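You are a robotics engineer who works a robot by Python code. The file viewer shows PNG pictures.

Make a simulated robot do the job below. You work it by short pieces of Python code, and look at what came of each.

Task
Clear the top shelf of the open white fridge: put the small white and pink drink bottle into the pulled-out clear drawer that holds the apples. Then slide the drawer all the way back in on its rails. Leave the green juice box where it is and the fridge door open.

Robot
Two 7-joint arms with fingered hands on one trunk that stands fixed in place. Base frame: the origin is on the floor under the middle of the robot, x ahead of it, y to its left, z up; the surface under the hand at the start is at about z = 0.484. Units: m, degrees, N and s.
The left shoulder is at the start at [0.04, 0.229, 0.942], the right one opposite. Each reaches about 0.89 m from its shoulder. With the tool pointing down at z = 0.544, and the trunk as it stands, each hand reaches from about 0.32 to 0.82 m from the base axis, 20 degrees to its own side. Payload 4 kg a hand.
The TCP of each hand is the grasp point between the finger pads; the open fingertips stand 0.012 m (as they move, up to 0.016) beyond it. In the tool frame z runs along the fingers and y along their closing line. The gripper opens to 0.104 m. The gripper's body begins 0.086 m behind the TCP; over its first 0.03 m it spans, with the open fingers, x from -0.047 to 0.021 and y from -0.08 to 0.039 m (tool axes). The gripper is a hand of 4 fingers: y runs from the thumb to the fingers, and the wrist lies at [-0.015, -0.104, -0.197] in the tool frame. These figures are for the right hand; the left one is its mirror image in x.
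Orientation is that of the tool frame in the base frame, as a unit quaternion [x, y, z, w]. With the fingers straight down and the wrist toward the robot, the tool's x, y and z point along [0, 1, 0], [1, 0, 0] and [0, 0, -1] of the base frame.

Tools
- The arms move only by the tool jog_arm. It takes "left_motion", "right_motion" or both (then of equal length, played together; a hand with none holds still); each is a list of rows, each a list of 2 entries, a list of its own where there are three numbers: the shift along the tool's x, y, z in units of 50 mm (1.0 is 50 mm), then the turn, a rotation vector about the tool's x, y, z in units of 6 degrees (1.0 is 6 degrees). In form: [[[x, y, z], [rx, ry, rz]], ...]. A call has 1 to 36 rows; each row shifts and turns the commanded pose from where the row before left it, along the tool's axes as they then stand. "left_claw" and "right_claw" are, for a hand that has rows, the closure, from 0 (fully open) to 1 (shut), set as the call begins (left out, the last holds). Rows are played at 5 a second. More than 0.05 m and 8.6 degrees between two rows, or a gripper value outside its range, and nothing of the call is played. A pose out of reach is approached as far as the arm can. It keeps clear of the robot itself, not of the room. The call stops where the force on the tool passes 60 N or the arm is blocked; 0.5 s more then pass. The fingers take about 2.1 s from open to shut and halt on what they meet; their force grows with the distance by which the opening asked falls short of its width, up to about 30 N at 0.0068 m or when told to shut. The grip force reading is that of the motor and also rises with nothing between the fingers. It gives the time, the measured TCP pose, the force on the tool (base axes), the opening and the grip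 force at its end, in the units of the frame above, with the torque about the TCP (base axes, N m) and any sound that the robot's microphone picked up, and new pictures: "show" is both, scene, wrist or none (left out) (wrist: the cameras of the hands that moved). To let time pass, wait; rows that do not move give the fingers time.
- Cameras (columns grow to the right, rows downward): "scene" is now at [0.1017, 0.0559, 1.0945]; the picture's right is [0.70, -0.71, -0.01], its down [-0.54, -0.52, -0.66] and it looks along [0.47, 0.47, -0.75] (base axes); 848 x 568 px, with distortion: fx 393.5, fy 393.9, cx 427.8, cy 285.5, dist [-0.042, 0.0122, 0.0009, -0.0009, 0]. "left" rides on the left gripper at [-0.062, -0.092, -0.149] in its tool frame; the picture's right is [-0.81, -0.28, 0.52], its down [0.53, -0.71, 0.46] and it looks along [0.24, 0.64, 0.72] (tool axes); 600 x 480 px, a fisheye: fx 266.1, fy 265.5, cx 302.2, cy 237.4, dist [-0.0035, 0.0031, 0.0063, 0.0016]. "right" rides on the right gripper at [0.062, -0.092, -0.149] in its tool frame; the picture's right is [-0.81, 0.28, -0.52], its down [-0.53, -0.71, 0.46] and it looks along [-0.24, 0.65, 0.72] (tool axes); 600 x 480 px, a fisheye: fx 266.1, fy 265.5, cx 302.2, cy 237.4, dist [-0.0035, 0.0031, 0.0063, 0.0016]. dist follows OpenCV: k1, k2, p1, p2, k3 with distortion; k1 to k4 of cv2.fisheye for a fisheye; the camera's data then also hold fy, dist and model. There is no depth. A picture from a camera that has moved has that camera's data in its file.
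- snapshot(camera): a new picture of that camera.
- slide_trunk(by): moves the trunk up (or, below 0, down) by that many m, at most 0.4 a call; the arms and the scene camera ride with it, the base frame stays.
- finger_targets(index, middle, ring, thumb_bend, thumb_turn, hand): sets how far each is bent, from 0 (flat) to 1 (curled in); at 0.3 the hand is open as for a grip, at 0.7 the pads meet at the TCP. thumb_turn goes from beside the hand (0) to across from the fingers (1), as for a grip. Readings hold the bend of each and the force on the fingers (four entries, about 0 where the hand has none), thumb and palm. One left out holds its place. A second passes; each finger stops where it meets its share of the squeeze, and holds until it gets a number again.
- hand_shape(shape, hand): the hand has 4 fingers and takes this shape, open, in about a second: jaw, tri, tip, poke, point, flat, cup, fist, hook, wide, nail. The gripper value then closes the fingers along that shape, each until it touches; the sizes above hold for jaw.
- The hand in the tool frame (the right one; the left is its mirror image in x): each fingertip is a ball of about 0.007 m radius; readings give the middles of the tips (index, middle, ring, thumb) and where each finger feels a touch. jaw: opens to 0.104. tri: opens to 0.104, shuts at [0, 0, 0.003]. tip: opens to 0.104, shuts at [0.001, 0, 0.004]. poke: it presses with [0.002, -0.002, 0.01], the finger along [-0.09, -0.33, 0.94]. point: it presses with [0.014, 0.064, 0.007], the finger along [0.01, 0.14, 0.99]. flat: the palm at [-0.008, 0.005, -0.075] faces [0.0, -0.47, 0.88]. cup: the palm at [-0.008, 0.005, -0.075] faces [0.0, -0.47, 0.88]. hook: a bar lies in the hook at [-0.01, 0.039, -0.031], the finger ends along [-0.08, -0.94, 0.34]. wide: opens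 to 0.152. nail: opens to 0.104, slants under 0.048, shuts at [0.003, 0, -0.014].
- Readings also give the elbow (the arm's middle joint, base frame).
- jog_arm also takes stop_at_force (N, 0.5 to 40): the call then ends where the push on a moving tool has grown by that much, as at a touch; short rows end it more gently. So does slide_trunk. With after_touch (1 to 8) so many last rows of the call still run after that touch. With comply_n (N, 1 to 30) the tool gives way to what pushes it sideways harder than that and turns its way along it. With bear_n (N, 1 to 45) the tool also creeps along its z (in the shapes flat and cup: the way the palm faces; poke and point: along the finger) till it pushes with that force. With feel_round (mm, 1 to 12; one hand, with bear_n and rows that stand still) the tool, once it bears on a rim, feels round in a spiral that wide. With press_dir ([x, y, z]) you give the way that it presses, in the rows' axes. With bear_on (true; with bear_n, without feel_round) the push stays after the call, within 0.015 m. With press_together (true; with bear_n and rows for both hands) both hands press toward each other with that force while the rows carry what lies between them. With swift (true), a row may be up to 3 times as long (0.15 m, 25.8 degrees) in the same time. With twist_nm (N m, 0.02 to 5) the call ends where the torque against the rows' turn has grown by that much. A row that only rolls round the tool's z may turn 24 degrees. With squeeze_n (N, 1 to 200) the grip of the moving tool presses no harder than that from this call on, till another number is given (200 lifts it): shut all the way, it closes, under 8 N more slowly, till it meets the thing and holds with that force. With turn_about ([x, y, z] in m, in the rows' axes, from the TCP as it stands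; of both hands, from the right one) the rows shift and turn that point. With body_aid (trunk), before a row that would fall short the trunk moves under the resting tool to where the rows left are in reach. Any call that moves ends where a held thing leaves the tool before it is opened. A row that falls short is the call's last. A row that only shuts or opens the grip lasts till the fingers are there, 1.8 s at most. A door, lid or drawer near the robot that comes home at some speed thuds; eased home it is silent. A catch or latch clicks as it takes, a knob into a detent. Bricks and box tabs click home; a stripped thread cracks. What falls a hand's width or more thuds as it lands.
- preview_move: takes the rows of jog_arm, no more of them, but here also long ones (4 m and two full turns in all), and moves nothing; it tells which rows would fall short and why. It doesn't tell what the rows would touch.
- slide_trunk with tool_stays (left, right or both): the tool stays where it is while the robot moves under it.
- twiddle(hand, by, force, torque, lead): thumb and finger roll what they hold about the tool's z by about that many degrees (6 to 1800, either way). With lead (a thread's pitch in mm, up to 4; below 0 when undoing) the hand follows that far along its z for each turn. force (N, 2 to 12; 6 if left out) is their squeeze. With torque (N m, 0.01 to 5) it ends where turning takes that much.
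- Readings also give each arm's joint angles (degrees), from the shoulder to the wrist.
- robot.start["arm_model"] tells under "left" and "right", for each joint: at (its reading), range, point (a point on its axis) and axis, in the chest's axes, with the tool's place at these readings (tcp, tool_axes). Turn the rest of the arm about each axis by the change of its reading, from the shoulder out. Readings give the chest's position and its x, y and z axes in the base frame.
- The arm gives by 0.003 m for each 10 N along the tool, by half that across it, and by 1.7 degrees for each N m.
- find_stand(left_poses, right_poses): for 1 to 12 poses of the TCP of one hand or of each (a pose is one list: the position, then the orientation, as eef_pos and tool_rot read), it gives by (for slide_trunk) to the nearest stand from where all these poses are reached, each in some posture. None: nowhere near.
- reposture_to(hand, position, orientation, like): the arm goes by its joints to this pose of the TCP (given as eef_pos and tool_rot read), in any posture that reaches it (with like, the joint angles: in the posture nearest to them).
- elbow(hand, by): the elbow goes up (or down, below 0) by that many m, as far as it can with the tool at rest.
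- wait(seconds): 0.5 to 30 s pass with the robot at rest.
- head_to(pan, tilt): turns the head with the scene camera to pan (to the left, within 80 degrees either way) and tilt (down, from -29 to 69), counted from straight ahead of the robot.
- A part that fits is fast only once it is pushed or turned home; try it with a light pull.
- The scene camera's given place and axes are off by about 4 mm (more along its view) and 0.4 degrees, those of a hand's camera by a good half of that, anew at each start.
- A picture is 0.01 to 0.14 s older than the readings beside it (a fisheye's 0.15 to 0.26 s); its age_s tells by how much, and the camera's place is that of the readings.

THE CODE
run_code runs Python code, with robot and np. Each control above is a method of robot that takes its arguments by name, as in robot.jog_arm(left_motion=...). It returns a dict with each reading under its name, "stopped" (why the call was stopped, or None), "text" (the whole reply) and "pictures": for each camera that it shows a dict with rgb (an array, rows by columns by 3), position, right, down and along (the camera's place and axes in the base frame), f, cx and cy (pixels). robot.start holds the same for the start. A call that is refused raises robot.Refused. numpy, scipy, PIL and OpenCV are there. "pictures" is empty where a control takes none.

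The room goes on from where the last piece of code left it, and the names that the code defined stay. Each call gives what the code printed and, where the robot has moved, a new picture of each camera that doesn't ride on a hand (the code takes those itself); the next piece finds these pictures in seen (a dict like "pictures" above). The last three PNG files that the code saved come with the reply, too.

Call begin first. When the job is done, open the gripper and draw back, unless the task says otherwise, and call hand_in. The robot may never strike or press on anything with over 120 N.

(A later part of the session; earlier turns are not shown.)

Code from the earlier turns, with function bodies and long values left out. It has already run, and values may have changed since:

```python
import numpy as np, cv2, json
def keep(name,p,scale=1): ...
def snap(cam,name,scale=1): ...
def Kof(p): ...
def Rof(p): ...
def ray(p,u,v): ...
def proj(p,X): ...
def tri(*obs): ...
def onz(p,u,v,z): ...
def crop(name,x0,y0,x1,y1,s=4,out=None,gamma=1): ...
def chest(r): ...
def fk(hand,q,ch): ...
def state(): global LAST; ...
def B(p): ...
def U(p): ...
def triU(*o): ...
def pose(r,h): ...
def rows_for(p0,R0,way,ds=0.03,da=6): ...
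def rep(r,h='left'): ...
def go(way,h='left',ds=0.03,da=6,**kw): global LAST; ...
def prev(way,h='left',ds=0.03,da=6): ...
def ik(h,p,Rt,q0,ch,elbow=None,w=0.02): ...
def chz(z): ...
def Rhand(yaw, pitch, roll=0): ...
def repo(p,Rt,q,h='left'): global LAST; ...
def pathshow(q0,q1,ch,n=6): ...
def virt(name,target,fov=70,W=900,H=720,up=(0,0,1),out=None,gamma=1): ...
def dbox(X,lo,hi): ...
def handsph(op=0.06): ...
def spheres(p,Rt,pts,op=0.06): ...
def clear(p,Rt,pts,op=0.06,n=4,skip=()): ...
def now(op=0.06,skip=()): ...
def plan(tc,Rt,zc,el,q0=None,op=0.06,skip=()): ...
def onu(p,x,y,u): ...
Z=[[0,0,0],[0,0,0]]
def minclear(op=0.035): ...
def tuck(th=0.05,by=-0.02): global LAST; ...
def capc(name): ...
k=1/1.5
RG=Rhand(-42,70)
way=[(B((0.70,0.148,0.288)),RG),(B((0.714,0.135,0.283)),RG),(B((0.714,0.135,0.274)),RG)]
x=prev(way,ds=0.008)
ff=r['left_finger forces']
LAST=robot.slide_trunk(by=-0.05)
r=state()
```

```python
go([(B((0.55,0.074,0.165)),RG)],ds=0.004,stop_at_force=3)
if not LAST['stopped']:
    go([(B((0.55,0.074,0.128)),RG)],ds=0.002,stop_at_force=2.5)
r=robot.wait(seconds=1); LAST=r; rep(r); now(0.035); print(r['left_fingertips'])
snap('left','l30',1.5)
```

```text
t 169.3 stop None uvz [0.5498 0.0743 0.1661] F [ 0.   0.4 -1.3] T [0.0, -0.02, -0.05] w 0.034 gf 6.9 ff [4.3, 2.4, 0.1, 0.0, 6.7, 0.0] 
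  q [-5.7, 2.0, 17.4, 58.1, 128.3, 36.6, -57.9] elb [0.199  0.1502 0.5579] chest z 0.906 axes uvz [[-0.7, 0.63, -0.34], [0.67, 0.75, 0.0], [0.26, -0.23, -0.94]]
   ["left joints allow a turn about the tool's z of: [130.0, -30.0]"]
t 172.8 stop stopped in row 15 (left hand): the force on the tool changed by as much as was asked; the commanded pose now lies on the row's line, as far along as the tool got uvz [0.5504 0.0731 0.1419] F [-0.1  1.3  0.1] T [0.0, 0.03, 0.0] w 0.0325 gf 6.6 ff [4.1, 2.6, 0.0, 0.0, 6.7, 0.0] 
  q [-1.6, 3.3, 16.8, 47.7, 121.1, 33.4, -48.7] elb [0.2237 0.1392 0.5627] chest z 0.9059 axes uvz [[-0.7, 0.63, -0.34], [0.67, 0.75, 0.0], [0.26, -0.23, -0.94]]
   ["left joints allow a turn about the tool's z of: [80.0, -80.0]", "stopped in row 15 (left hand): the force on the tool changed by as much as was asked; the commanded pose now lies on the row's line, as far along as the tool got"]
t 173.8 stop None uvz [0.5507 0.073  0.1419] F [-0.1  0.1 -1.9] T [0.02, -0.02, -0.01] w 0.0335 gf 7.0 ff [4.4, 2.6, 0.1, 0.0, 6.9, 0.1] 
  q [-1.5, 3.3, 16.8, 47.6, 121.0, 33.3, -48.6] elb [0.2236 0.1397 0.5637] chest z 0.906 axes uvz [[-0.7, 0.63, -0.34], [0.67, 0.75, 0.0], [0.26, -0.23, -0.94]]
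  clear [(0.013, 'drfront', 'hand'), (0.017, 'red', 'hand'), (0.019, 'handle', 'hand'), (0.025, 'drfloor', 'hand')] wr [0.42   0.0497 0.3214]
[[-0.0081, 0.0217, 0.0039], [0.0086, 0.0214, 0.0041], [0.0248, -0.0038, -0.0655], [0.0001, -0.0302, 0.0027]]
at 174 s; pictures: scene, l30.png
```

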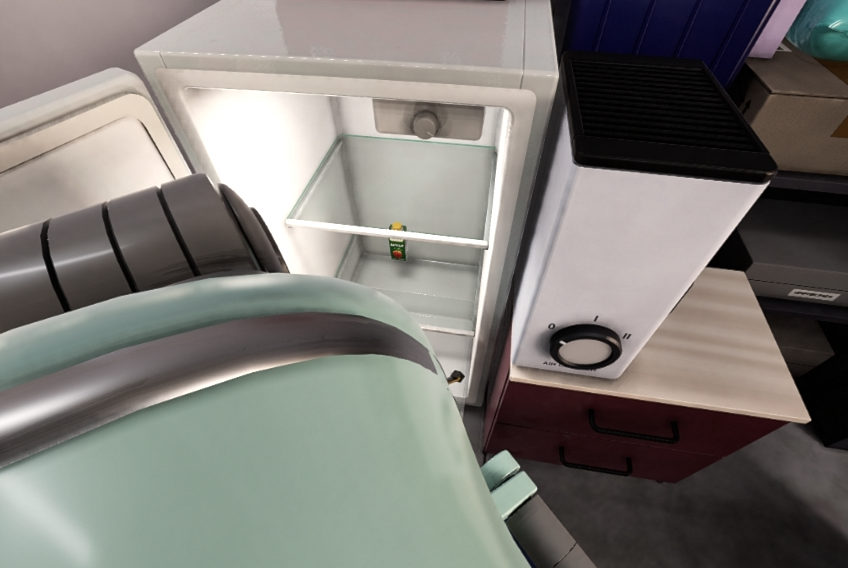

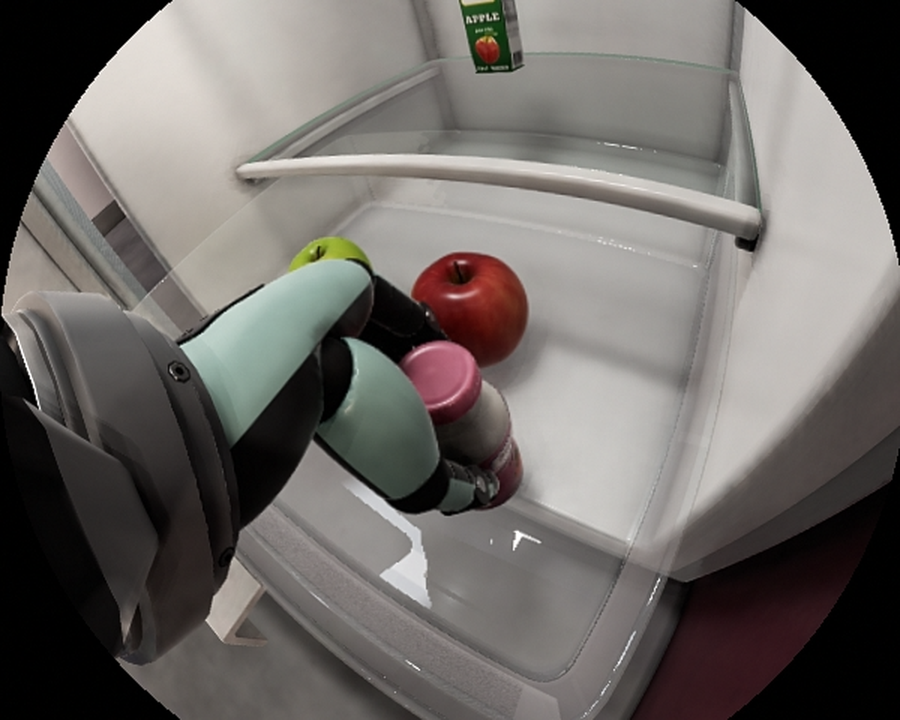

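```python
p,Rt=pose(LAST,'left')
go([(p+[0,0,-0.005],Rt)],ds=0.001,stop_at_force=3)
r=robot.wait(seconds=1.5); LAST=r; rep(r); print(r['left_fingertips'])
snap('left','l31',1.5)
```

```text
t 175.3 stop stopped in row 5 (left hand): the force on the tool changed by as much as was asked; the commanded pose now lies on the row's line, as far along as the tool got uvz [0.5508 0.073  0.1401] F [ 0.5 -0.2  0.6] T [-0.01, 0.0, 0.03] w 0.0345 gf 7.0 ff [3.8, 2.7, 0.0, 0.1, 6.4, 0.0] 
  q [-1.3, 3.4, 16.7, 47.0, 120.6, 33.2, -48.0] elb [0.2263 0.1364 0.5658] chest z 0.9059 axes uvz [[-0.7, 0.63, -0.34], [0.67, 0.75, 0.0], [0.26, -0.23, -0.94]]
   ["left joints allow a turn about the tool's z of: [80.0, -80.0]", "stopped in row 5 (left hand): the force on the tool changed by as much as was asked; the commanded pose now lies on the row's line, as far along as the tool got"]
t 176.8 stop None uvz [0.5508 0.073  0.1401] F [-0.6 -0.9  0. ] T [0.0, 0.03, 0.01] w 0.0347 gf 6.8 ff [4.2, 2.8, 0.1, 0.0, 6.7, 0.1] 
  q [-1.3, 3.4, 16.7, 47.0, 120.6, 33.2, -48.0] elb [0.2263 0.1364 0.5658] chest z 0.906 axes uvz [[-0.7, 0.63, -0.34], [0.67, 0.75, 0.0], [0.26, -0.23, -0.94]]
[[-0.0081, 0.0217, 0.0039], [0.0086, 0.0214, 0.0041], [0.0248, -0.0038, -0.0655], [0.0001, -0.0302, 0.0034]]
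at 177 s; pictures: scene, l31.png
```

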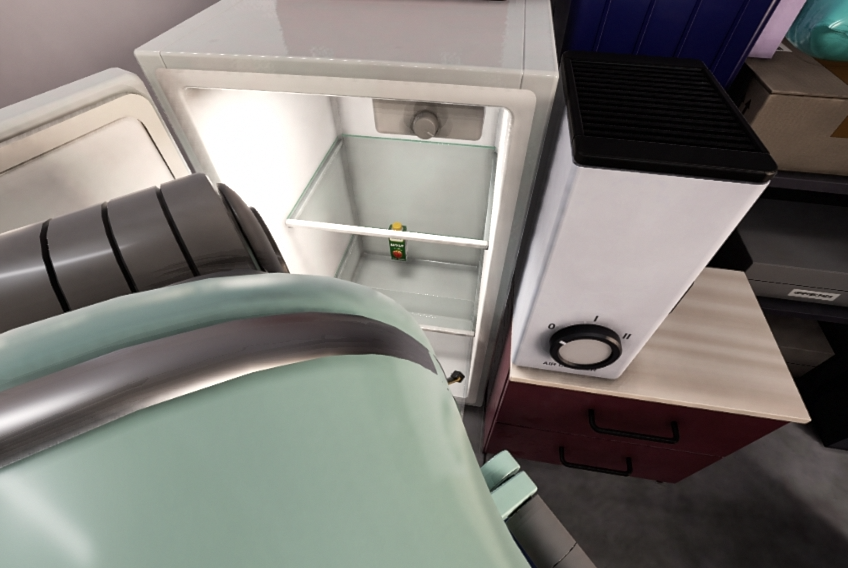

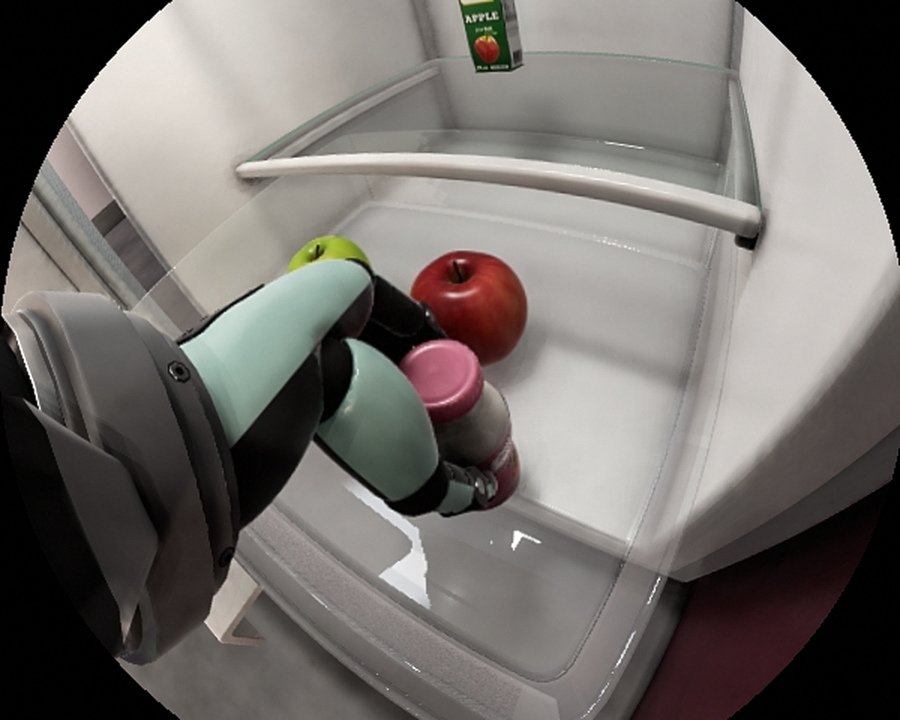

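```python
LAST=robot.jog_arm(left_motion=[Z]*5,left_claw=0.38); rep(LAST); print(LAST['left_fingertips'])
snap('left','l32',1.5)
if max(LAST['left_finger forces'])<0.5:
    p,Rt=pose(LAST,'left')
    go([(p+[0,0,0.03],Rt)],ds=0.006,stop_at_force=4)
    go([(p+[0,0,0.105],Rt)],ds=0.012); now(0.04)
    r=state(); snap('left','l33',1.5)
```

```text
t 179.1 stop None uvz [0.5499 0.0732 0.1405] F [-0.3  0.3  0.5] T [0.03, -0.01, 0.01] w 0.0651 gf 0.1 ff [0.0, 0.0, 0.0, 0.0, 0.0, 0.1] 
  q [-1.3, 3.4, 16.7, 46.9, 120.4, 33.1, -47.8] elb [0.2263 0.1364 0.5658] chest z 0.906 axes uvz [[-0.7, 0.63, -0.34], [0.67, 0.75, 0.0], [0.26, -0.23, -0.94]]
   ["left joints allow a turn about the tool's z of: [80.0, -80.0]"]
[[-0.0094, 0.0395, 0.004], [0.0087, 0.0396, 0.0023], [0.0253, -0.0068, -0.0542], [-0.0005, -0.0408, 0.004]]
t 180.8 stop None uvz [0.5506 0.0731 0.1714] F [-0.8  0.1 -0.3] T [0.02, 0.0, 0.02] w 0.0651 gf 0.0 ff [0.1, 0.0, 0.0, 0.1, 0.0, 0.1] 
  q [-6.2, 1.6, 17.9, 60.1, 129.6, 37.3, -60.0] elb [0.2007 0.151  0.5621] chest z 0.906 axes uvz [[-0.7, 0.63, -0.34], [0.67, 0.75, 0.0], [0.26, -0.23, -0.94]]
   ["left joints allow a turn about the tool's z of: [140.0, -20.0]"]
t 183.2 stop None uvz [0.5508 0.0738 0.2445] F [ 0.  -0.1  0. ] T [0.04, 0.02, -0.02] w 0.0651 gf 0.0 ff [0.1, 0.0, 0.1, 0.1, 0.0, 0.0] 
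  q [-14.5, 2.5, 14.6, 83.1, 143.0, 49.9, -72.6] elb [0.1638 0.1907 0.5661] chest z 0.9063 axes uvz [[-0.7, 0.63, -0.34], [0.67, 0.75, 0.0], [0.26, -0.23, -0.94]]
   ["left joints allow a turn about the tool's z of: [360.0, -10.0]"]
  clear [(0.033, 'rwall', 'cam'), (0.06, 'drfront', 'hand'), (0.063, 'purifier', 'cam'), (0.064, 'lowshelf', 'hand')] wr [0.4201 0.0504 0.424 ]
at 184 s; pictures: scene, l32.png, l33.png
```

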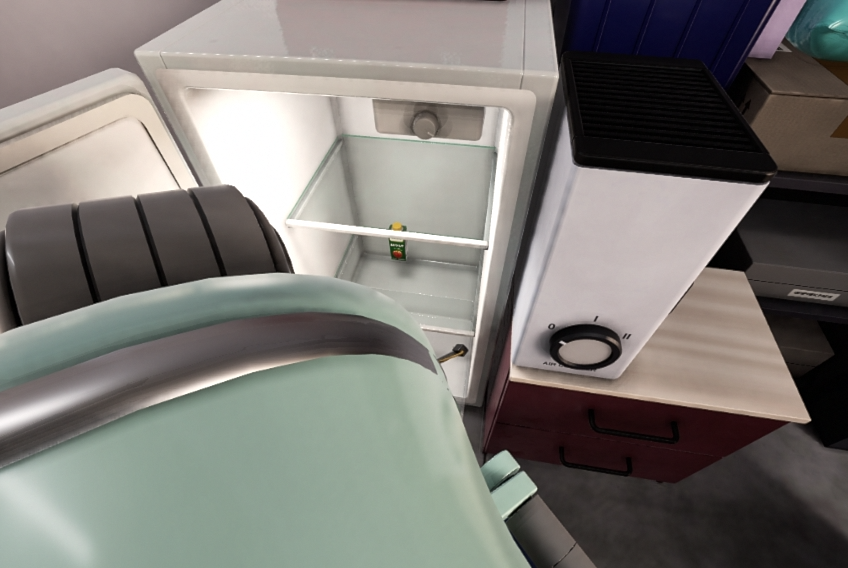

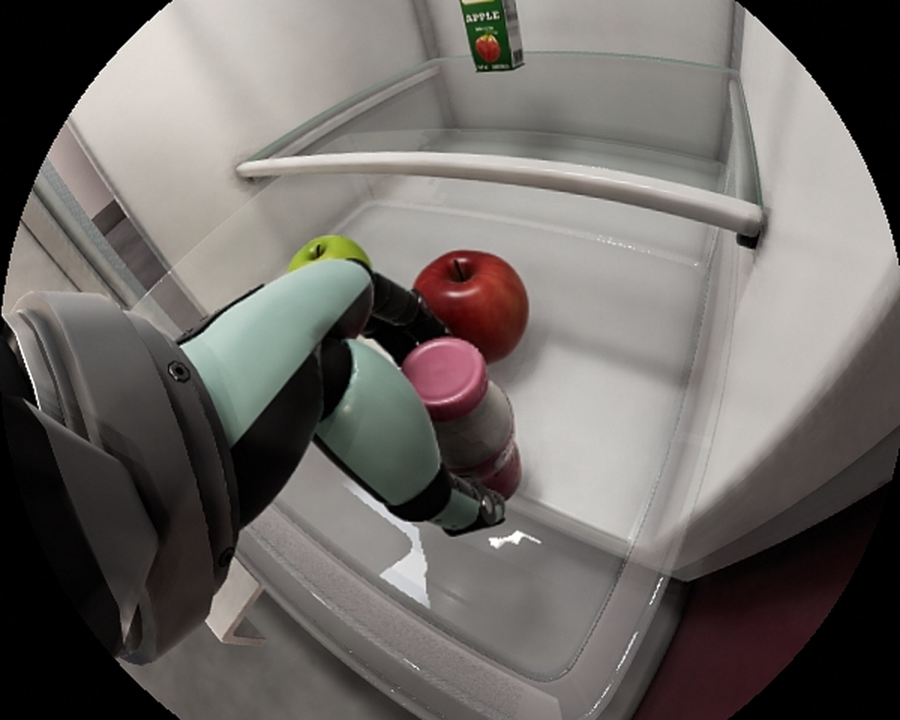

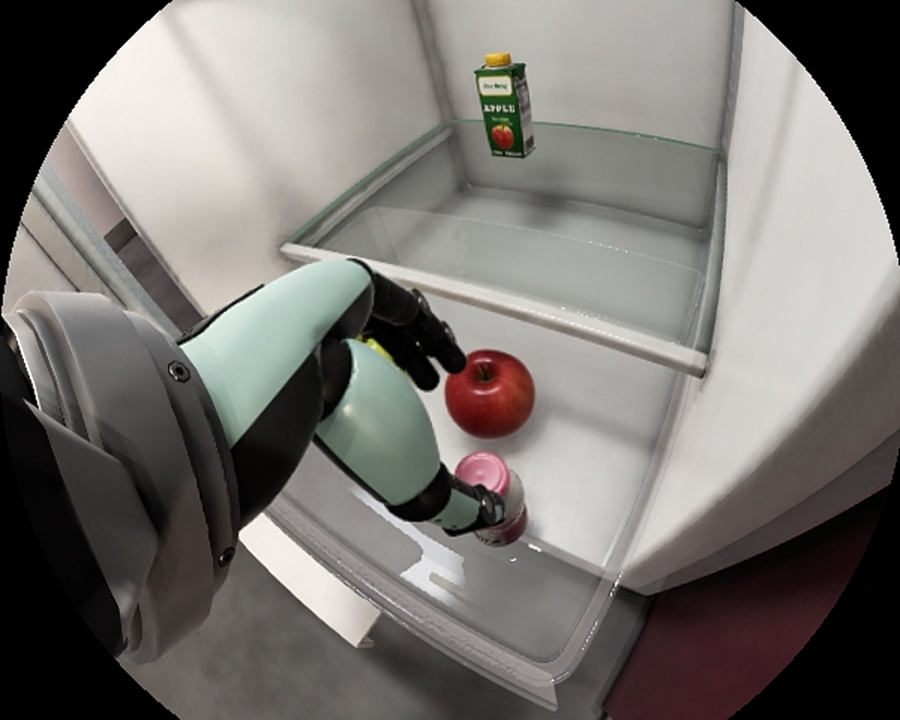

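```python
print('top front',triU(('l30',222*k,644*k),('l29',307*k,638*k),('l33',357*k,647*k),('vl24',477,538)))
print('lip bottom',triU(('l30',267*k,643*k),('l29',334*k,636*k),('l33',374*k,644*k),('vl24',485,535)))
print('cap',triU(('l32',447*k,370*k),('l33',483*k,470*k)))
print('trim bottom/top',onu('l31',560*k,194*k,0.665),onu('l31',562*k,168*k,0.665))
RP=Rhand(-10,45)
way=[(B((0.50,0.13,0.27)),Rhand(-30,60)),(B((0.42,0.165,0.265)),RP)]
q=LAST['left_joint angles']
for p,Rt in way: q=plan(U(p),Rt,0.906,U(LAST['left_elbow']),q,op=0.03)
q=plan((0.395,0.17,0.19),RP,0.88,U(LAST['left_elbow']),q,op=0.03)
q=plan((0.63,0.17,0.19),RP,0.88,U(LAST['left_elbow']),q,op=0.03)
x=prev(way+[(B((0.395,0.17,0.19)),RP)])
```

```text
top front (array([0.4303, 0.074 , 0.194 ]), [0.0012, 0.0009, 0.0007, 0.0004])
lip bottom (array([0.4302, 0.0759, 0.1663]), [0.001, 0.0011, 0.0009, 0.0011])
cap (array([0.5597, 0.0747, 0.1779]), [0.0001, 0.0001])
trim bottom/top [0.665  0.0648 0.1996] [0.665  0.0628 0.2149]
[0.5  0.13 0.27] 0.906 [-26.  -1.  16.  92. 135.  49. -53.] 0.0 el [0.1  0.22 0.58] wr [0.35 0.1  0.43] [(0.05, 'drfront', 'hand'), (0.058, 'handle', 'hand'), (0.116, 'rwall', 'cam'), (0.124, 'purifier', 'cam')]
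[0.42  0.165 0.265] 0.906 [-33.   2.  -0.  88. 118.  65.  -4.] 0.0 el [0.09 0.26 0.6 ] wr [0.25 0.09 0.39] [(0.042, 'handle', 'hand'), (0.053, 'drfront', 'hand'), (0.083, 'binL', 'hand'), (0.103, 'binU', 'elbow')]
(0.395, 0.17, 0.19) 0.88 [-29.   6.  -9.  74. 118.  67.  10.] 0.0 el [0.11 0.26 0.57] wr [0.23 0.09 0.32] [(0.015, 'handle', 'hand'), (0.037, 'drfront', 'hand'), (0.065, 'binL', 'hand'), (0.092, 'drfloor', 'hand')]
(0.63, 0.17, 0.19) 0.88 [ -2.  10.  15.  49. 116.  46.  -7.] 0.0 el [0.25 0.17 0.54] wr [0.46 0.09 0.32] [(0.008, 'lowshelf', 'hand'), (0.018, 'green', 'hand'), (0.018, 'red', 'hand'), (0.049, 'drfront', 'hand')]
11 every row is in reach
left fingertips at the last pose, as now bent (base frame): [[0.145, 0.437, 0.194], [0.133, 0.429, 0.182], [0.117, 0.362, 0.212], [0.184, 0.367, 0.189]]
at 184 s; pictures: scene
```

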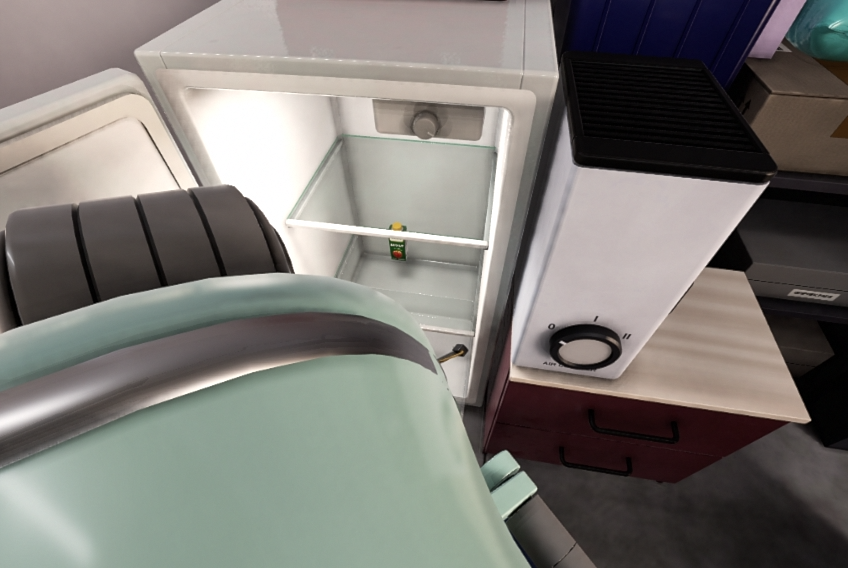

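```python
go(way[:1],ds=0.02,da=5); now(0.04); tuck(0.06)
go(way[1:],ds=0.02,da=5); now(0.04); tuck(0.06)
LAST=robot.hand_shape(shape='poke',hand='left'); print(LAST['left_fingertips'],LAST['left_bend'])
LAST=robot.slide_trunk(by=-0.025); rep(LAST)
go([(B((0.395,0.17,0.235)),RP),(B((0.395,0.17,0.184)),RP)],ds=0.012,stop_at_force=5); now(0.03)
r=state(); snap('left','l34',1.5)
p,Rt=pose(LAST,'left'); print([U(p+Rt@np.array(t)) for t in LAST['left_fingertips']])
```

```text
t 185.0 stop None uvz [0.5001 0.1295 0.2718] F [-0.7 -0.1  0.9] T [0.02, 0.02, 0.03] w 0.0651 gf 0.0 ff [0.0, 0.0, 0.0, 0.1, 0.1, 0.1] 
  q [-28.6, 6.9, 7.5, 93.8, 138.4, 54.8, -44.9] elb [0.1265 0.2625 0.5916] chest z 0.9061 axes uvz [[-0.75, 0.43, -0.5], [0.5, 0.87, -0.01], [0.43, -0.25, -0.87]]
   ["left joints allow a turn about the tool's z of: [250.0, -40.0]"]
  clear [(0.054, 'drfront', 'hand'), (0.062, 'handle', 'hand'), (0.089, 'binU', 'elbow'), (0.115, 'rwall', 'cam')] wr [0.3525 0.0956 0.4359]
t 186.6 stop None uvz [0.4197 0.1655 0.2651] F [-0.3  0.7 -0.1] T [0.03, 0.0, -0.02] w 0.0651 gf 0.1 ff [0.0, 0.0, 0.0, 0.1, 0.0, 0.0] 
  q [-33.2, 11.0, -10.2, 88.1, 124.2, 72.7, 2.6] elb [0.1196 0.2913 0.6056] chest z 0.9059 axes uvz [[-0.69, 0.13, -0.71], [0.18, 0.98, 0.0], [0.7, -0.13, -0.7]]
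   ["left joints allow a turn about the tool's z of: [210.0, -50.0]"]
  clear [(0.041, 'handle', 'hand'), (0.051, 'drfront', 'hand'), (0.063, 'binU', 'elbow'), (0.077, 'binL', 'hand')] wr [0.2529 0.0902 0.393 ]
[[-0.0014, 0.006, 0.0049], [0.0089, -0.0024, -0.0454], [0.0249, -0.0068, -0.0518], [-0.0096, 0.0002, -0.0396]] [0.67, 0.92, 0.93, 1.0, 0.95]
t 189.2 stop None uvz [0.4192 0.1648 0.2384] F [-0.2 -0.2  0.4] T [0.02, -0.04, 0.0] w 0.0 gf 0.2 ff [0.0, 0.0, 0.1, 0.0, 0.1, 0.1] 
  q [-33.0, 11.2, -10.5, 87.6, 124.4, 72.6, 2.8] elb [0.1234 0.291  0.5841] chest z 0.8819 axes uvz [[-0.69, 0.13, -0.71], [0.18, 0.98, 0.0], [0.7, -0.13, -0.71]]
t 192.6 stop None uvz [0.3961 0.1715 0.1826] F [ 0.6 -0.6 -0.1] T [-0.01, -0.02, 0.02] w 0.0 gf 0.1 ff [0.0, 0.0, 0.0, 0.1, 0.0, 0.0] 
  q [-26.9, 12.7, -19.3, 72.1, 125.2, 72.8, 15.9] elb [0.1458 0.2698 0.5648] chest z 0.8823 axes uvz [[-0.7, 0.12, -0.71], [0.17, 0.99, 0.0], [0.7, -0.12, -0.71]]
   ["left joints allow a turn about the tool's z of: [210.0, -60.0]"]
  clear [(0.014, 'handle', 'hand'), (0.036, 'drfront', 'hand'), (0.064, 'binL', 'hand'), (0.086, 'drfloor', 'hand')] wr [0.2306 0.0937 0.3108]
[array([0.3999, 0.1721, 0.1823]), array([0.3563, 0.1735, 0.2096]), array([0.3389, 0.1749, 0.2041]), array([0.3715, 0.1724, 0.2156])]
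at 193 s; pictures: scene, l34.png
```

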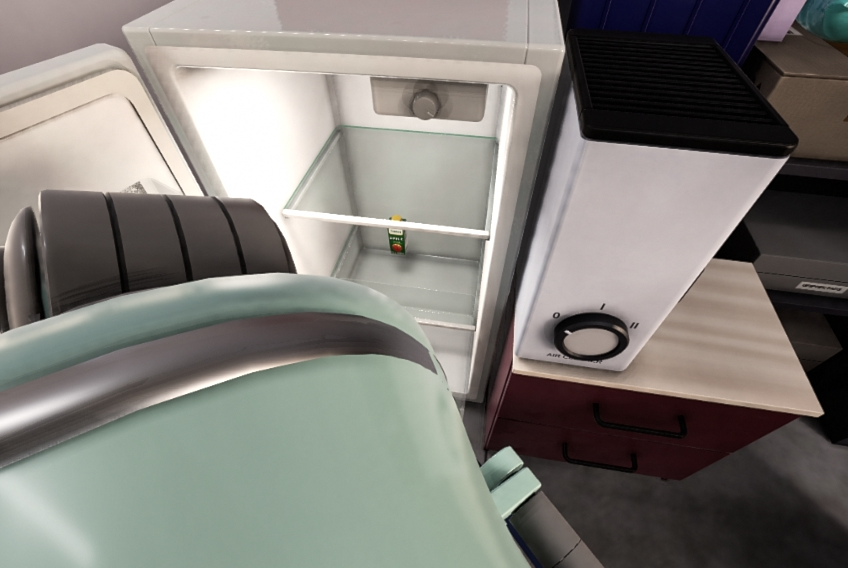

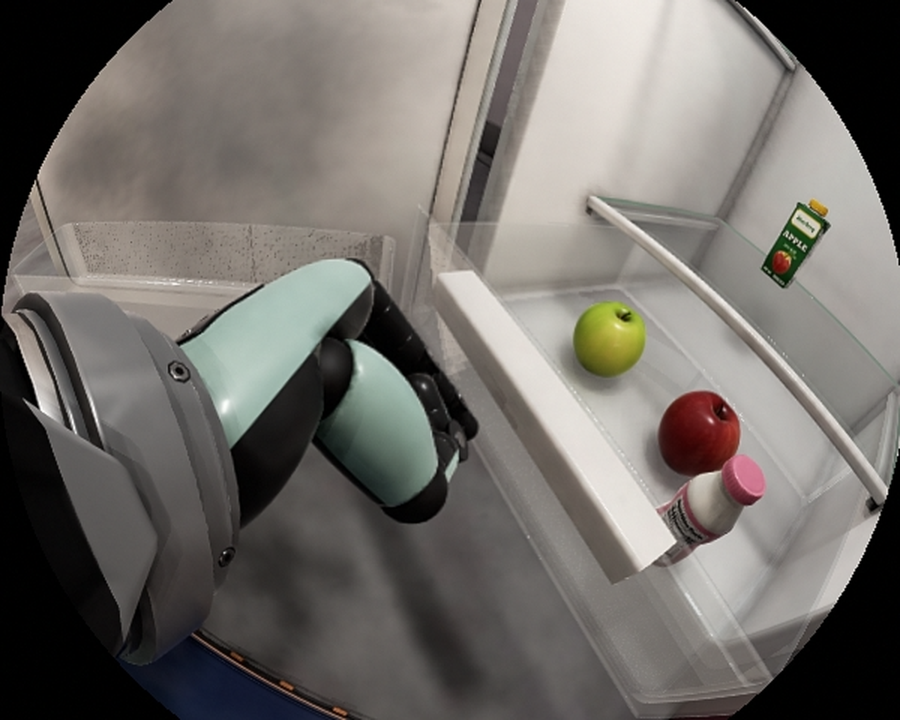

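```python
go([(B((0.412,0.171,0.180)),RP)],ds=0.005,stop_at_force=5)
go([(B((0.47,0.171,0.180)),RP)],ds=0.002,stop_at_force=14); now(0.03,skip=('handle','drfront'))
r=state(); rep(r); snap('left','l35',1.5)
p,Rt=pose(LAST,'left'); print([U(p+Rt@np.array(t)) for t in LAST['left_fingertips']])
```

```text
t 194.3 stop None uvz [0.4118 0.17   0.1813] F [-0.8 -0.1  0.2] T [0.01, -0.02, 0.02] w 0.0 gf 0.1 ff [0.0, 0.0, 0.0, 0.0, 0.0, 0.0] 
  q [-25.3, 13.2, -18.4, 70.8, 126.0, 71.6, 15.1] elb [0.1567 0.266  0.5671] chest z 0.8823 axes uvz [[-0.7, 0.12, -0.71], [0.17, 0.99, 0.0], [0.7, -0.12, -0.71]]
   ["left joints allow a turn about the tool's z of: [210.0, -60.0]"]
t 200.8 stop None uvz [0.4678 0.174  0.1782] F [-4.   0.9 -3.1] T [-0.04, 0.03, 0.03] w 0.0 gf 0.1 ff [5.5, 0.1, 0.0, 0.0, 0.1, 0.0] 
  q [-20.7, 16.5, -17.0, 67.5, 130.5, 68.0, 12.1] elb [0.1857 0.2608 0.5599] chest z 0.8821 axes uvz [[-0.7, 0.12, -0.7], [0.17, 0.98, -0.0], [0.69, -0.12, -0.71]]
   ["left joints allow a turn about the tool's z of: [220.0, -50.0]"]
  clear [(0.047, 'binL', 'hand'), (0.052, 'drfloor', 'hand'), (0.088, 'binU', 'elbow'), (0.118, 'green', 'hand')] wr [0.3027 0.098  0.3079]
t 201.3 stop None uvz [0.468  0.1742 0.1781] F [-4.   1.4 -3.7] T [0.01, 0.04, 0.0] w 0.0 gf 0.0 ff [5.5, 0.0, 0.0, 0.0, 0.1, 0.1] 
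  q [-20.7, 16.5, -17.0, 67.5, 130.5, 68.0, 12.1] elb [0.1857 0.2608 0.5599] chest z 0.8821 axes uvz [[-0.7, 0.12, -0.7], [0.17, 0.98, -0.0], [0.69, -0.12, -0.71]]
[array([0.4714, 0.1739, 0.1769]), array([0.4284, 0.1766, 0.2051]), array([0.411 , 0.178 , 0.1998]), array([0.4428, 0.1753, 0.2122])]
at 201 s; pictures: scene, l35.png
```

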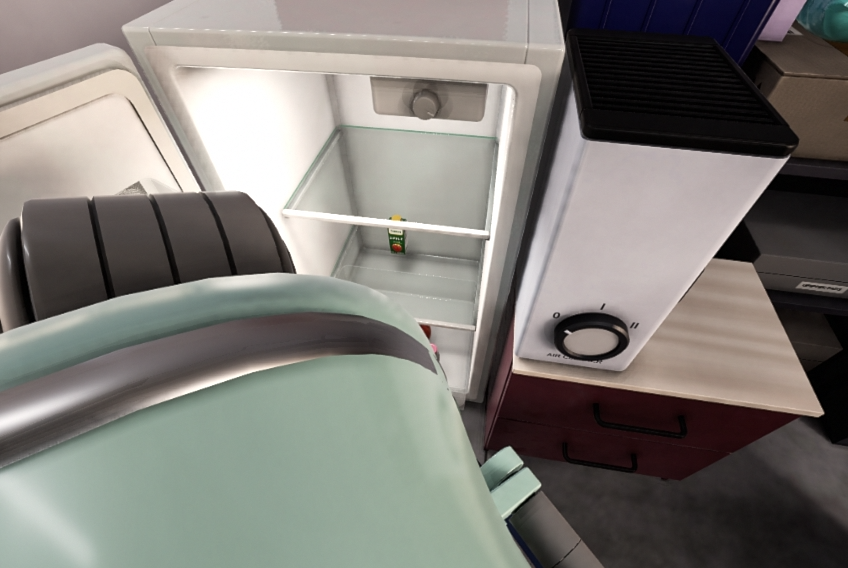

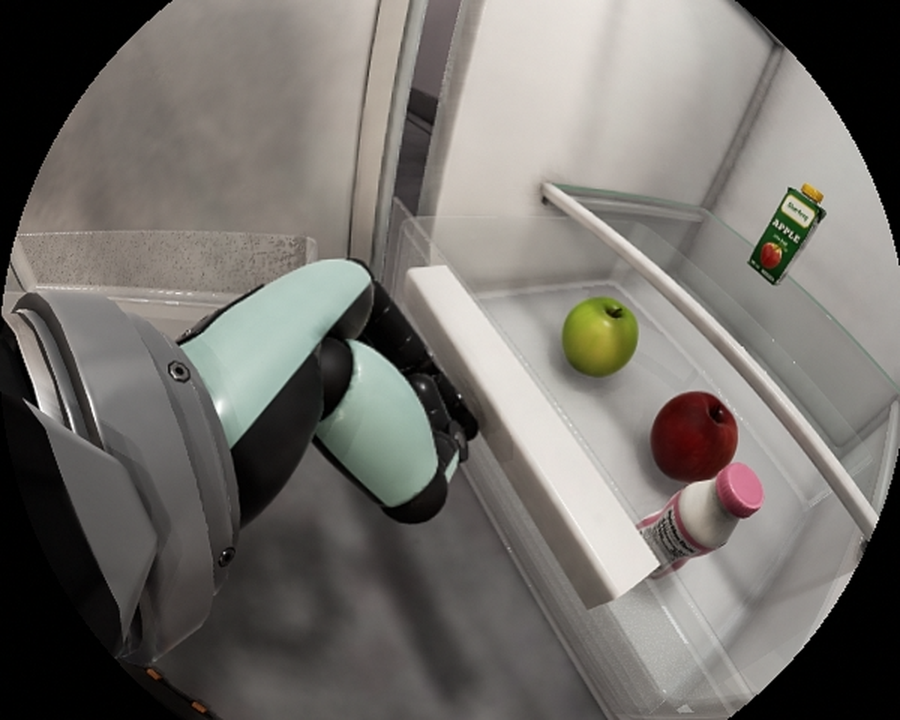

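```python
print(LAST['text'])
virt('l35',(0.478,0.15,0.18),fov=60,W=800,H=600); virt('l34',(0.43,0.15,0.18),fov=60,W=800,H=600)
for n,u in [('vl34',0.430),('vl35',0.478)]:
    print(n,proj(n,[B((u,0.074,0.194)),B((u,0.074,0.166)),B((u,0.172,0.194)),B((u,0.172,0.166))]).round())
```

```text
t: 201.3
left_eef_pos: [0.2077, 0.4541, 0.1781]
left_tool_rot: [-0.278, 0.882, 0.113, 0.363]
left_force: [-3.8, -1.8, -3.7]
left_mean force: [-3.53, -1.86, -3.62]
left_torque: [0.01, 0.04, 0.0]
left_gripper_width: 0.0
left_grip_force: 0.0
left_shape: poke
left_bend: [0.71, 0.93, 0.95, 1.0, 1.0]
left_finger forces: [5.5, 0.0, 0.0, 0.0, 0.1, 0.1]
left_fingertips: [[-0.0016, 0.0003, 0.0032], [0.009, -0.0047, -0.0469], [0.0251, -0.0063, -0.0553], [-0.0062, -0.0034, -0.0418]]
left_touch: [[-0.0049, 0.0049, 0.008], -, -, -]
left_joint angles: [-20.7, 16.5, -17.0, 67.5, 130.5, 68.0, 12.1]
left_elbow: [-0.0531, 0.3157, 0.5599]
right_eef_pos: [0.5359, -0.1291, 0.8477]
right_tool_rot: [0.707, 0.707, -0.001, 0.0]
right_force: [0.1, 0.2, 0.2]
right_mean force: [-0.06, 0.05, -0.15]
right_torque: [-0.02, 0.0, 0.02]
right_gripper_width: 0.1038
right_grip_force: 0.1
right_shape: jaw
right_bend: [0.3, 0.3, 0.3, 0.3, 0.97]
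right_finger forces: [0.0, 0.0, 0.1, 0.0, 0.0, 0.0]
right_fingertips: [[0.0052, 0.0579, 0.0034], [-0.0116, 0.0597, 0.0041], [-0.0281, 0.0594, -0.0008], [-0.0009, -0.0582, 0.0018]]
right_joint angles: [114.9, 41.0, -91.0, 111.4, -102.4, 84.8, -109.0]
right_elbow: [0.2943, -0.4306, 1.0002]
trunk travel left (down, up): [-0.087, 0.42]
chest position: [0.0133, 0.0001, 0.8821]
chest axes: [[0.9999, 0.0, -0.0133], [0.0, 1.0, -0.0002], [0.0133, 0.0002, 0.9999]]
head pan, tilt: [54.9, 50.0]
vl34 [[683. 384.]
 [650. 441.]
 [331. 238.]
 [338. 302.]]
vl35 [[706. 428.]
 [664. 477.]
 [327. 228.]
 [336. 293.]]
at 201 s; pictures: vl35.png, vl34.png
```

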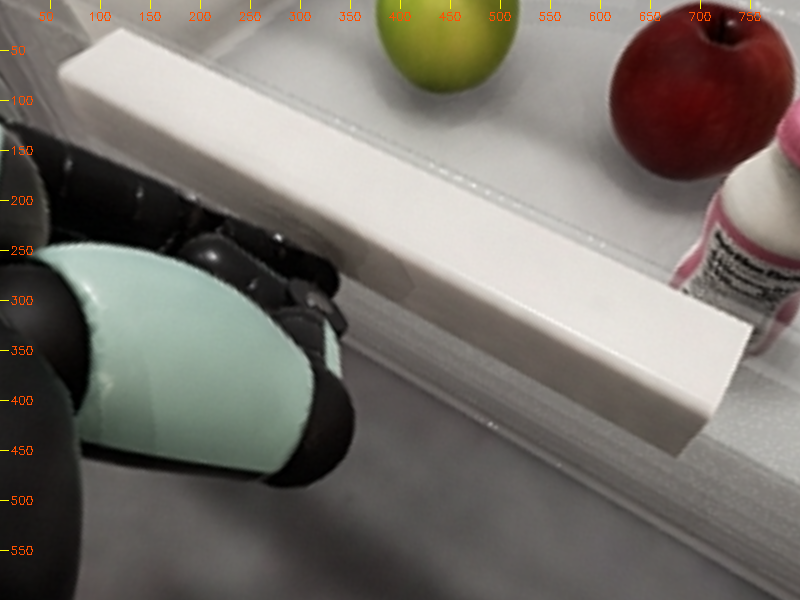

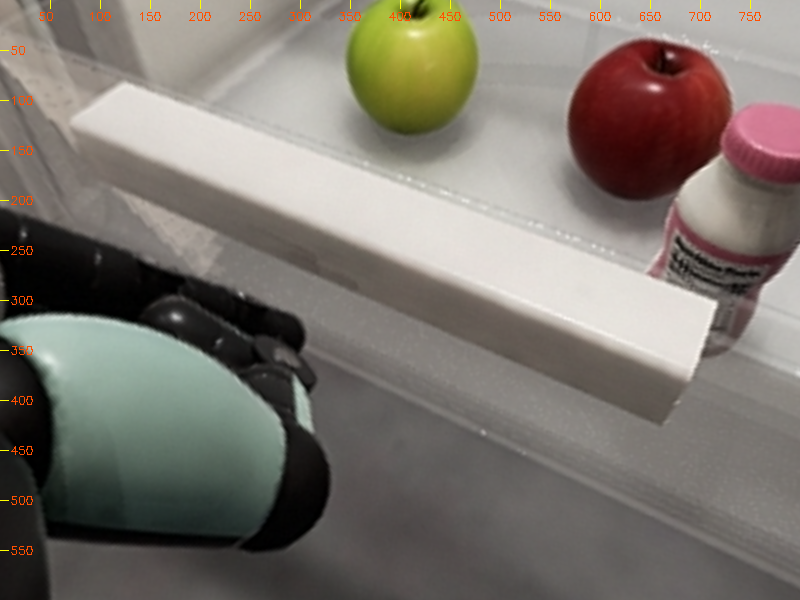

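```python
go([(B((0.459,0.172,0.179)),RP),(B((0.459,0.172,0.1875)),RP)],ds=0.004)
go([(B((0.51,0.172,0.1875)),RP)],ds=0.002,stop_at_force=14); now(0.03,skip=('handle','drfront'))
r=state(); rep(r); print(r['left_touch']); snap('left','l36',1.5)
p,Rt=pose(LAST,'left'); print([U(p+Rt@np.array(t)) for t in LAST['left_fingertips']])
virt('l36',(0.62,0.1,0.19),fov=65,W=800,H=600)
```

```text
t 202.9 stop None uvz [0.4608 0.1686 0.188 ] F [-0.  -0.8  0. ] T [0.0, 0.03, 0.02] w 0.0 gf 0.0 ff [0.0, 0.0, 0.0, 0.0, 0.1, 0.1] 
  q [-22.3, 16.2, -16.8, 70.8, 129.7, 69.8, 11.3] elb [0.1833 0.2652 0.562 ] chest z 0.8821 axes uvz [[-0.69, 0.12, -0.71], [0.17, 0.98, 0.0], [0.7, -0.12, -0.7]]
   ["left joints allow a turn about the tool's z of: [220.0, -50.0]"]
t 208.3 stop None uvz [0.5073 0.1731 0.1864] F [-4.8  0.  -0.5] T [-0.02, 0.0, 0.0] w 0.0 gf 0.1 ff [5.0, 0.1, 0.1, 0.0, 0.0, 0.0] 
  q [-18.3, 18.2, -14.5, 67.0, 132.3, 66.1, 8.6] elb [0.2047 0.257  0.559 ] chest z 0.8821 axes uvz [[-0.7, 0.12, -0.71], [0.17, 0.98, -0.0], [0.7, -0.12, -0.71]]
   ["left joints allow a turn about the tool's z of: [360.0, -50.0]"]
  clear [(0.06, 'drfloor', 'hand'), (0.065, 'binL', 'hand'), (0.085, 'binU', 'elbow'), (0.088, 'green', 'hand')] wr [0.3414 0.0968 0.3149]
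t 208.8 stop None uvz [0.5073 0.173  0.1866] F [-4.5 -0.4  0.9] T [-0.01, 0.01, -0.01] w 0.0 gf 0.1 ff [5.0, 0.0, 0.0, 0.0, 0.1, 0.1] 
  q [-18.3, 18.2, -14.5, 67.0, 132.3, 66.1, 8.6] elb [0.2047 0.257  0.559 ] chest z 0.8821 axes uvz [[-0.7, 0.12, -0.71], [0.17, 0.98, -0.0], [0.7, -0.12, -0.71]]
[[-0.0047, 0.004, 0.0111], None, None, None]
[array([0.5109, 0.1726, 0.1867]), array([0.4676, 0.1753, 0.2133]), array([0.4502, 0.1767, 0.2079]), array([0.4819, 0.1741, 0.2205])]
at 209 s; pictures: scene, l36.png, vl36.png
```

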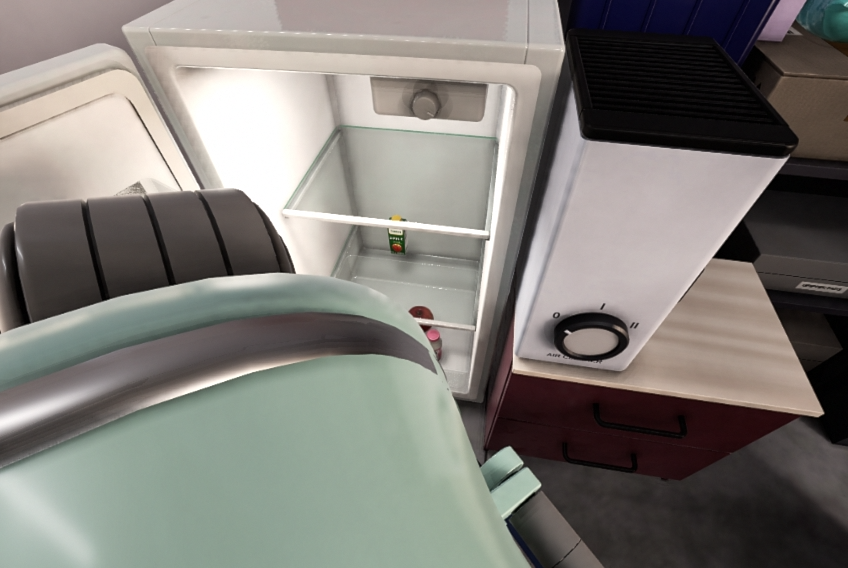

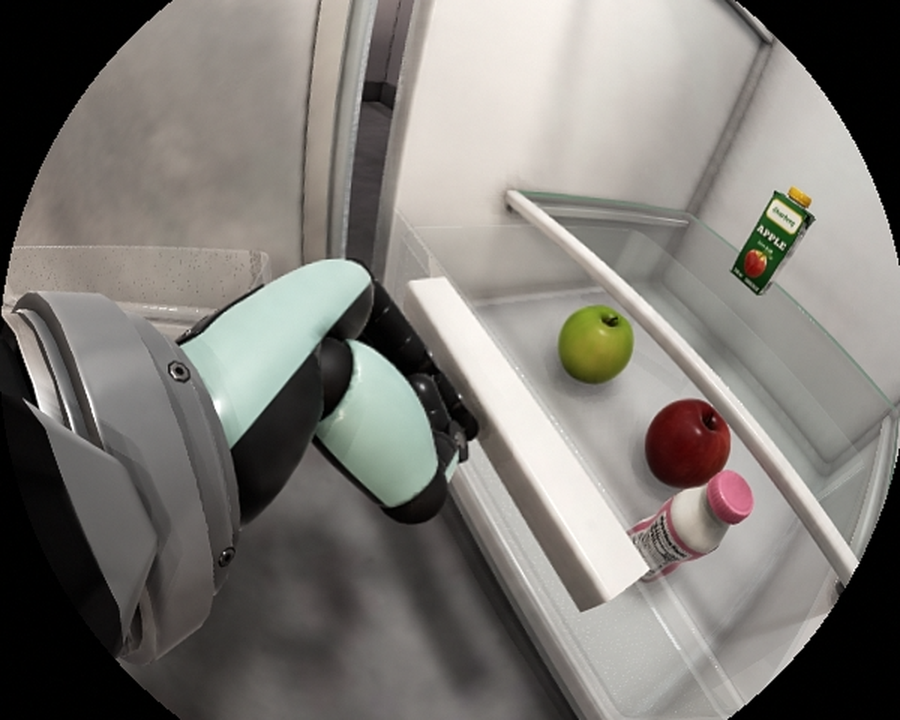

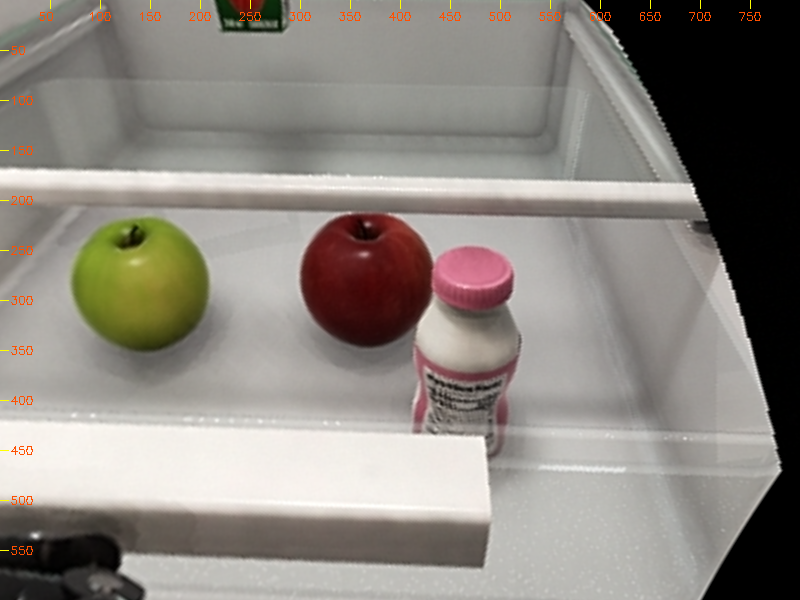

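```python
go([(B((0.575,0.172,0.187)),RP)],ds=0.002,stop_at_force=7); now(0.03,skip=('handle','drfront'))
r=state(); rep(r); print(r['left_touch']); snap('left','l37',1.5)
virt('l37',(0.68,0.1,0.19),fov=65,W=800,H=600)
```

```text
t 216.2 stop None uvz [0.5767 0.1713 0.1872] F [-4.5  0.8 -0.9] T [0.0, -0.02, 0.01] w 0.0 gf 0.1 ff [3.9, 0.1, 0.1, 0.1, 0.0, 0.1] 
  q [-10.6, 21.2, -13.7, 59.5, 136.3, 61.7, 5.6] elb [0.2503 0.2389 0.5563] chest z 0.8791 axes uvz [[-0.69, 0.12, -0.71], [0.17, 0.98, -0.0], [0.7, -0.12, -0.71]]
   ["left joints allow a turn about the tool's z of: [360.0, -60.0]"]
  clear [(0.041, 'green', 'hand'), (0.041, 'red', 'hand'), (0.057, 'lowshelf', 'hand'), (0.061, 'drfloor', 'hand')] wr [0.4108 0.095  0.3156]
t 216.7 stop None uvz [0.5776 0.1709 0.1863] F [-2.6 -0.4 -0.5] T [0.01, 0.02, -0.02] w 0.0 gf 0.1 ff [2.8, 0.1, 0.0, 0.1, 0.0, 0.0] 
  q [-10.6, 21.2, -13.7, 59.5, 136.2, 61.7, 5.7] elb [0.2534 0.2355 0.5571] chest z 0.8791 axes uvz [[-0.69, 0.12, -0.71], [0.18, 0.98, -0.0], [0.7, -0.13, -0.7]]
[[-0.0062, -0.0008, 0.0099], None, None, None]
at 217 s; pictures: scene, l37.png, vl37.png
```

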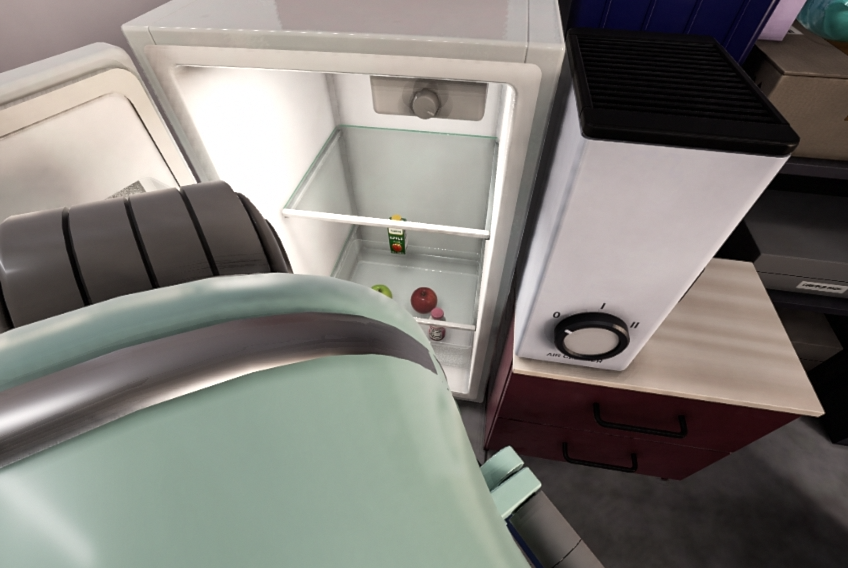

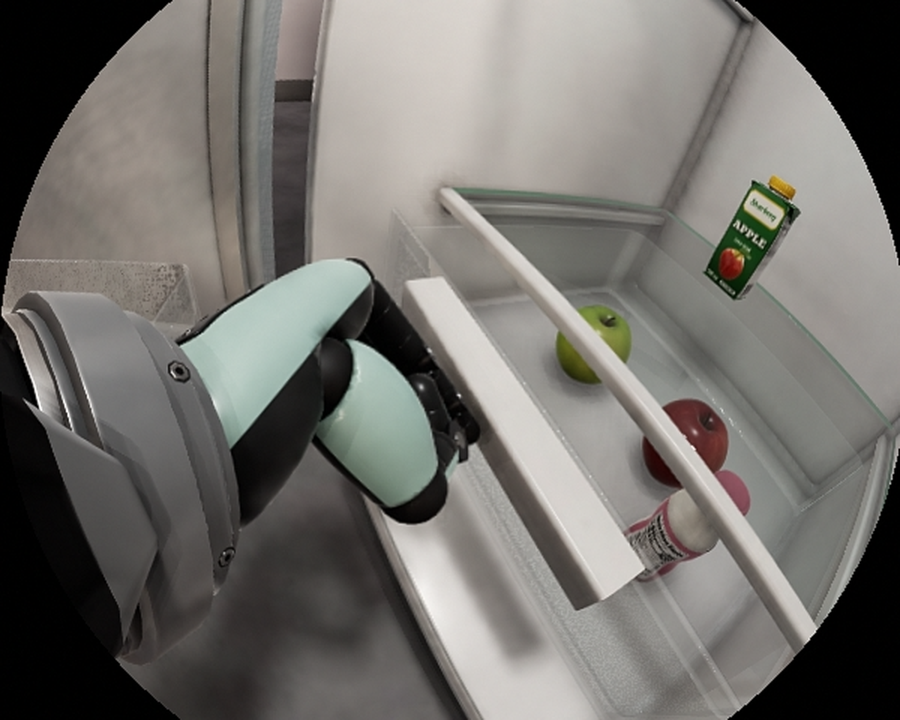

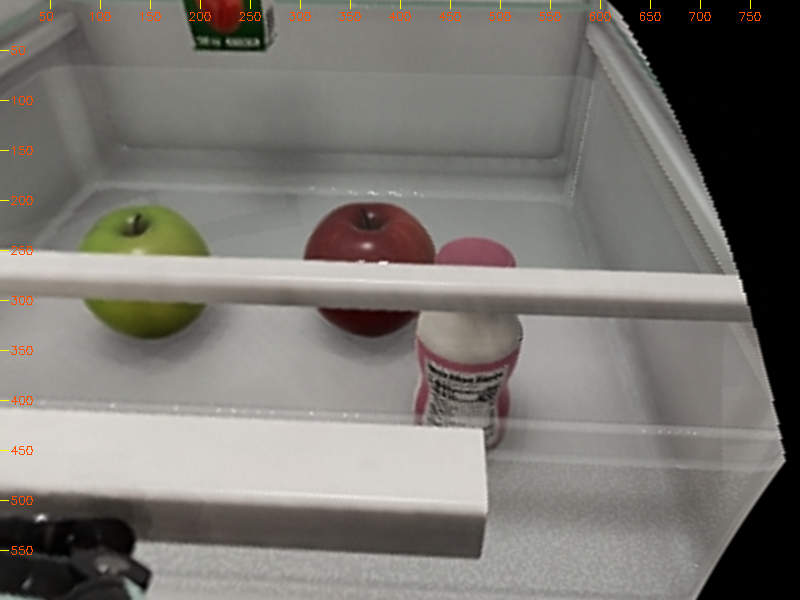

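```python
go([(B((0.645,0.172,0.187)),RP)],ds=0.002,stop_at_force=8); print(LAST['text'][-600:])
r=state(); rep(r); print(r['left_touch'],r['left_mean force']); snap('left','l38',1.5)
p,Rt=pose(LAST,'left'); print([U(p+Rt@np.array(t)) for t in LAST['left_fingertips']])
virt('l38',(0.70,0.1,0.19),fov=75,W=800,H=600)
```

```text
t 222.1 stop stopped in row 25 (left hand): the force on the tool changed by as much as was asked; the commanded pose now lies on the row's line, as far along as the tool got uvz [0.6175 0.1732 0.1863] F [-4.6  0.9  0.3] T [0.03, 0.01, -0.02] w 0.0 gf 0.0 ff [3.8, 0.1, 0.0, 0.0, 0.1, 0.0] 
  q [-5.0, 22.1, -12.5, 52.5, 137.0, 57.2, 3.9] elb [0.278  0.2221 0.5565] chest z 0.8791 axes uvz [[-0.7, 0.13, -0.71], [0.18, 0.98, -0.0], [0.7, -0.13, -0.71]]
   ["left joints allow a turn about the tool's z of: [60.0, -170.0]", "stopped in row 25 (left hand): the force on the tool changed by as much as was asked; the commanded pose now lies on the row's line, as far along as the tool got"]
 0.0041], [-0.0281, 0.0594, -0.0008], [-0.0009, -0.0582, 0.0018]]
right_joint angles: [115.0, 41.0, -90.9, 111.3, -102.3, 84.9, -109.1]
right_elbow: [0.2929, -0.4309, 0.9973]
left joints allow a turn about the tool's z of: [60.0, -170.0]
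trunk travel left (down, up): [-0.086, 0.421]
chest position: [0.0114, -0.0002, 0.8791]
chest axes: [[0.9999, 0.0, -0.0133], [0.0, 1.0, 0.0001], [0.0133, -0.0001, 0.9999]]
head pan, tilt: [54.9, 50.0]
stopped in row 25 (left hand): the force on the tool changed by as much as was asked; the commanded pose now lies on the row's line, as far along as the tool got
t 222.7 stop None uvz [0.6175 0.1737 0.1862] F [-2.8  1.4  0.5] T [0.02, -0.01, -0.02] w 0.0 gf 0.1 ff [3.3, 0.0, 0.1, 0.0, 0.1, 0.0] 
  q [-5.0, 22.2, -12.5, 52.4, 137.0, 57.2, 4.0] elb [0.278  0.2221 0.5565] chest z 0.8791 axes uvz [[-0.7, 0.13, -0.71], [0.18, 0.98, 0.0], [0.7, -0.12, -0.71]]
[[-0.0057, -0.0044, 0.0091], None, None, None] [-2.86, -2.43, 0.55]
[array([0.6192, 0.1677, 0.1882]), array([0.5778, 0.1761, 0.213 ]), array([0.5604, 0.1776, 0.2076]), array([0.5921, 0.1748, 0.2201])]
at 223 s; pictures: scene, l38.png, vl38.png
```

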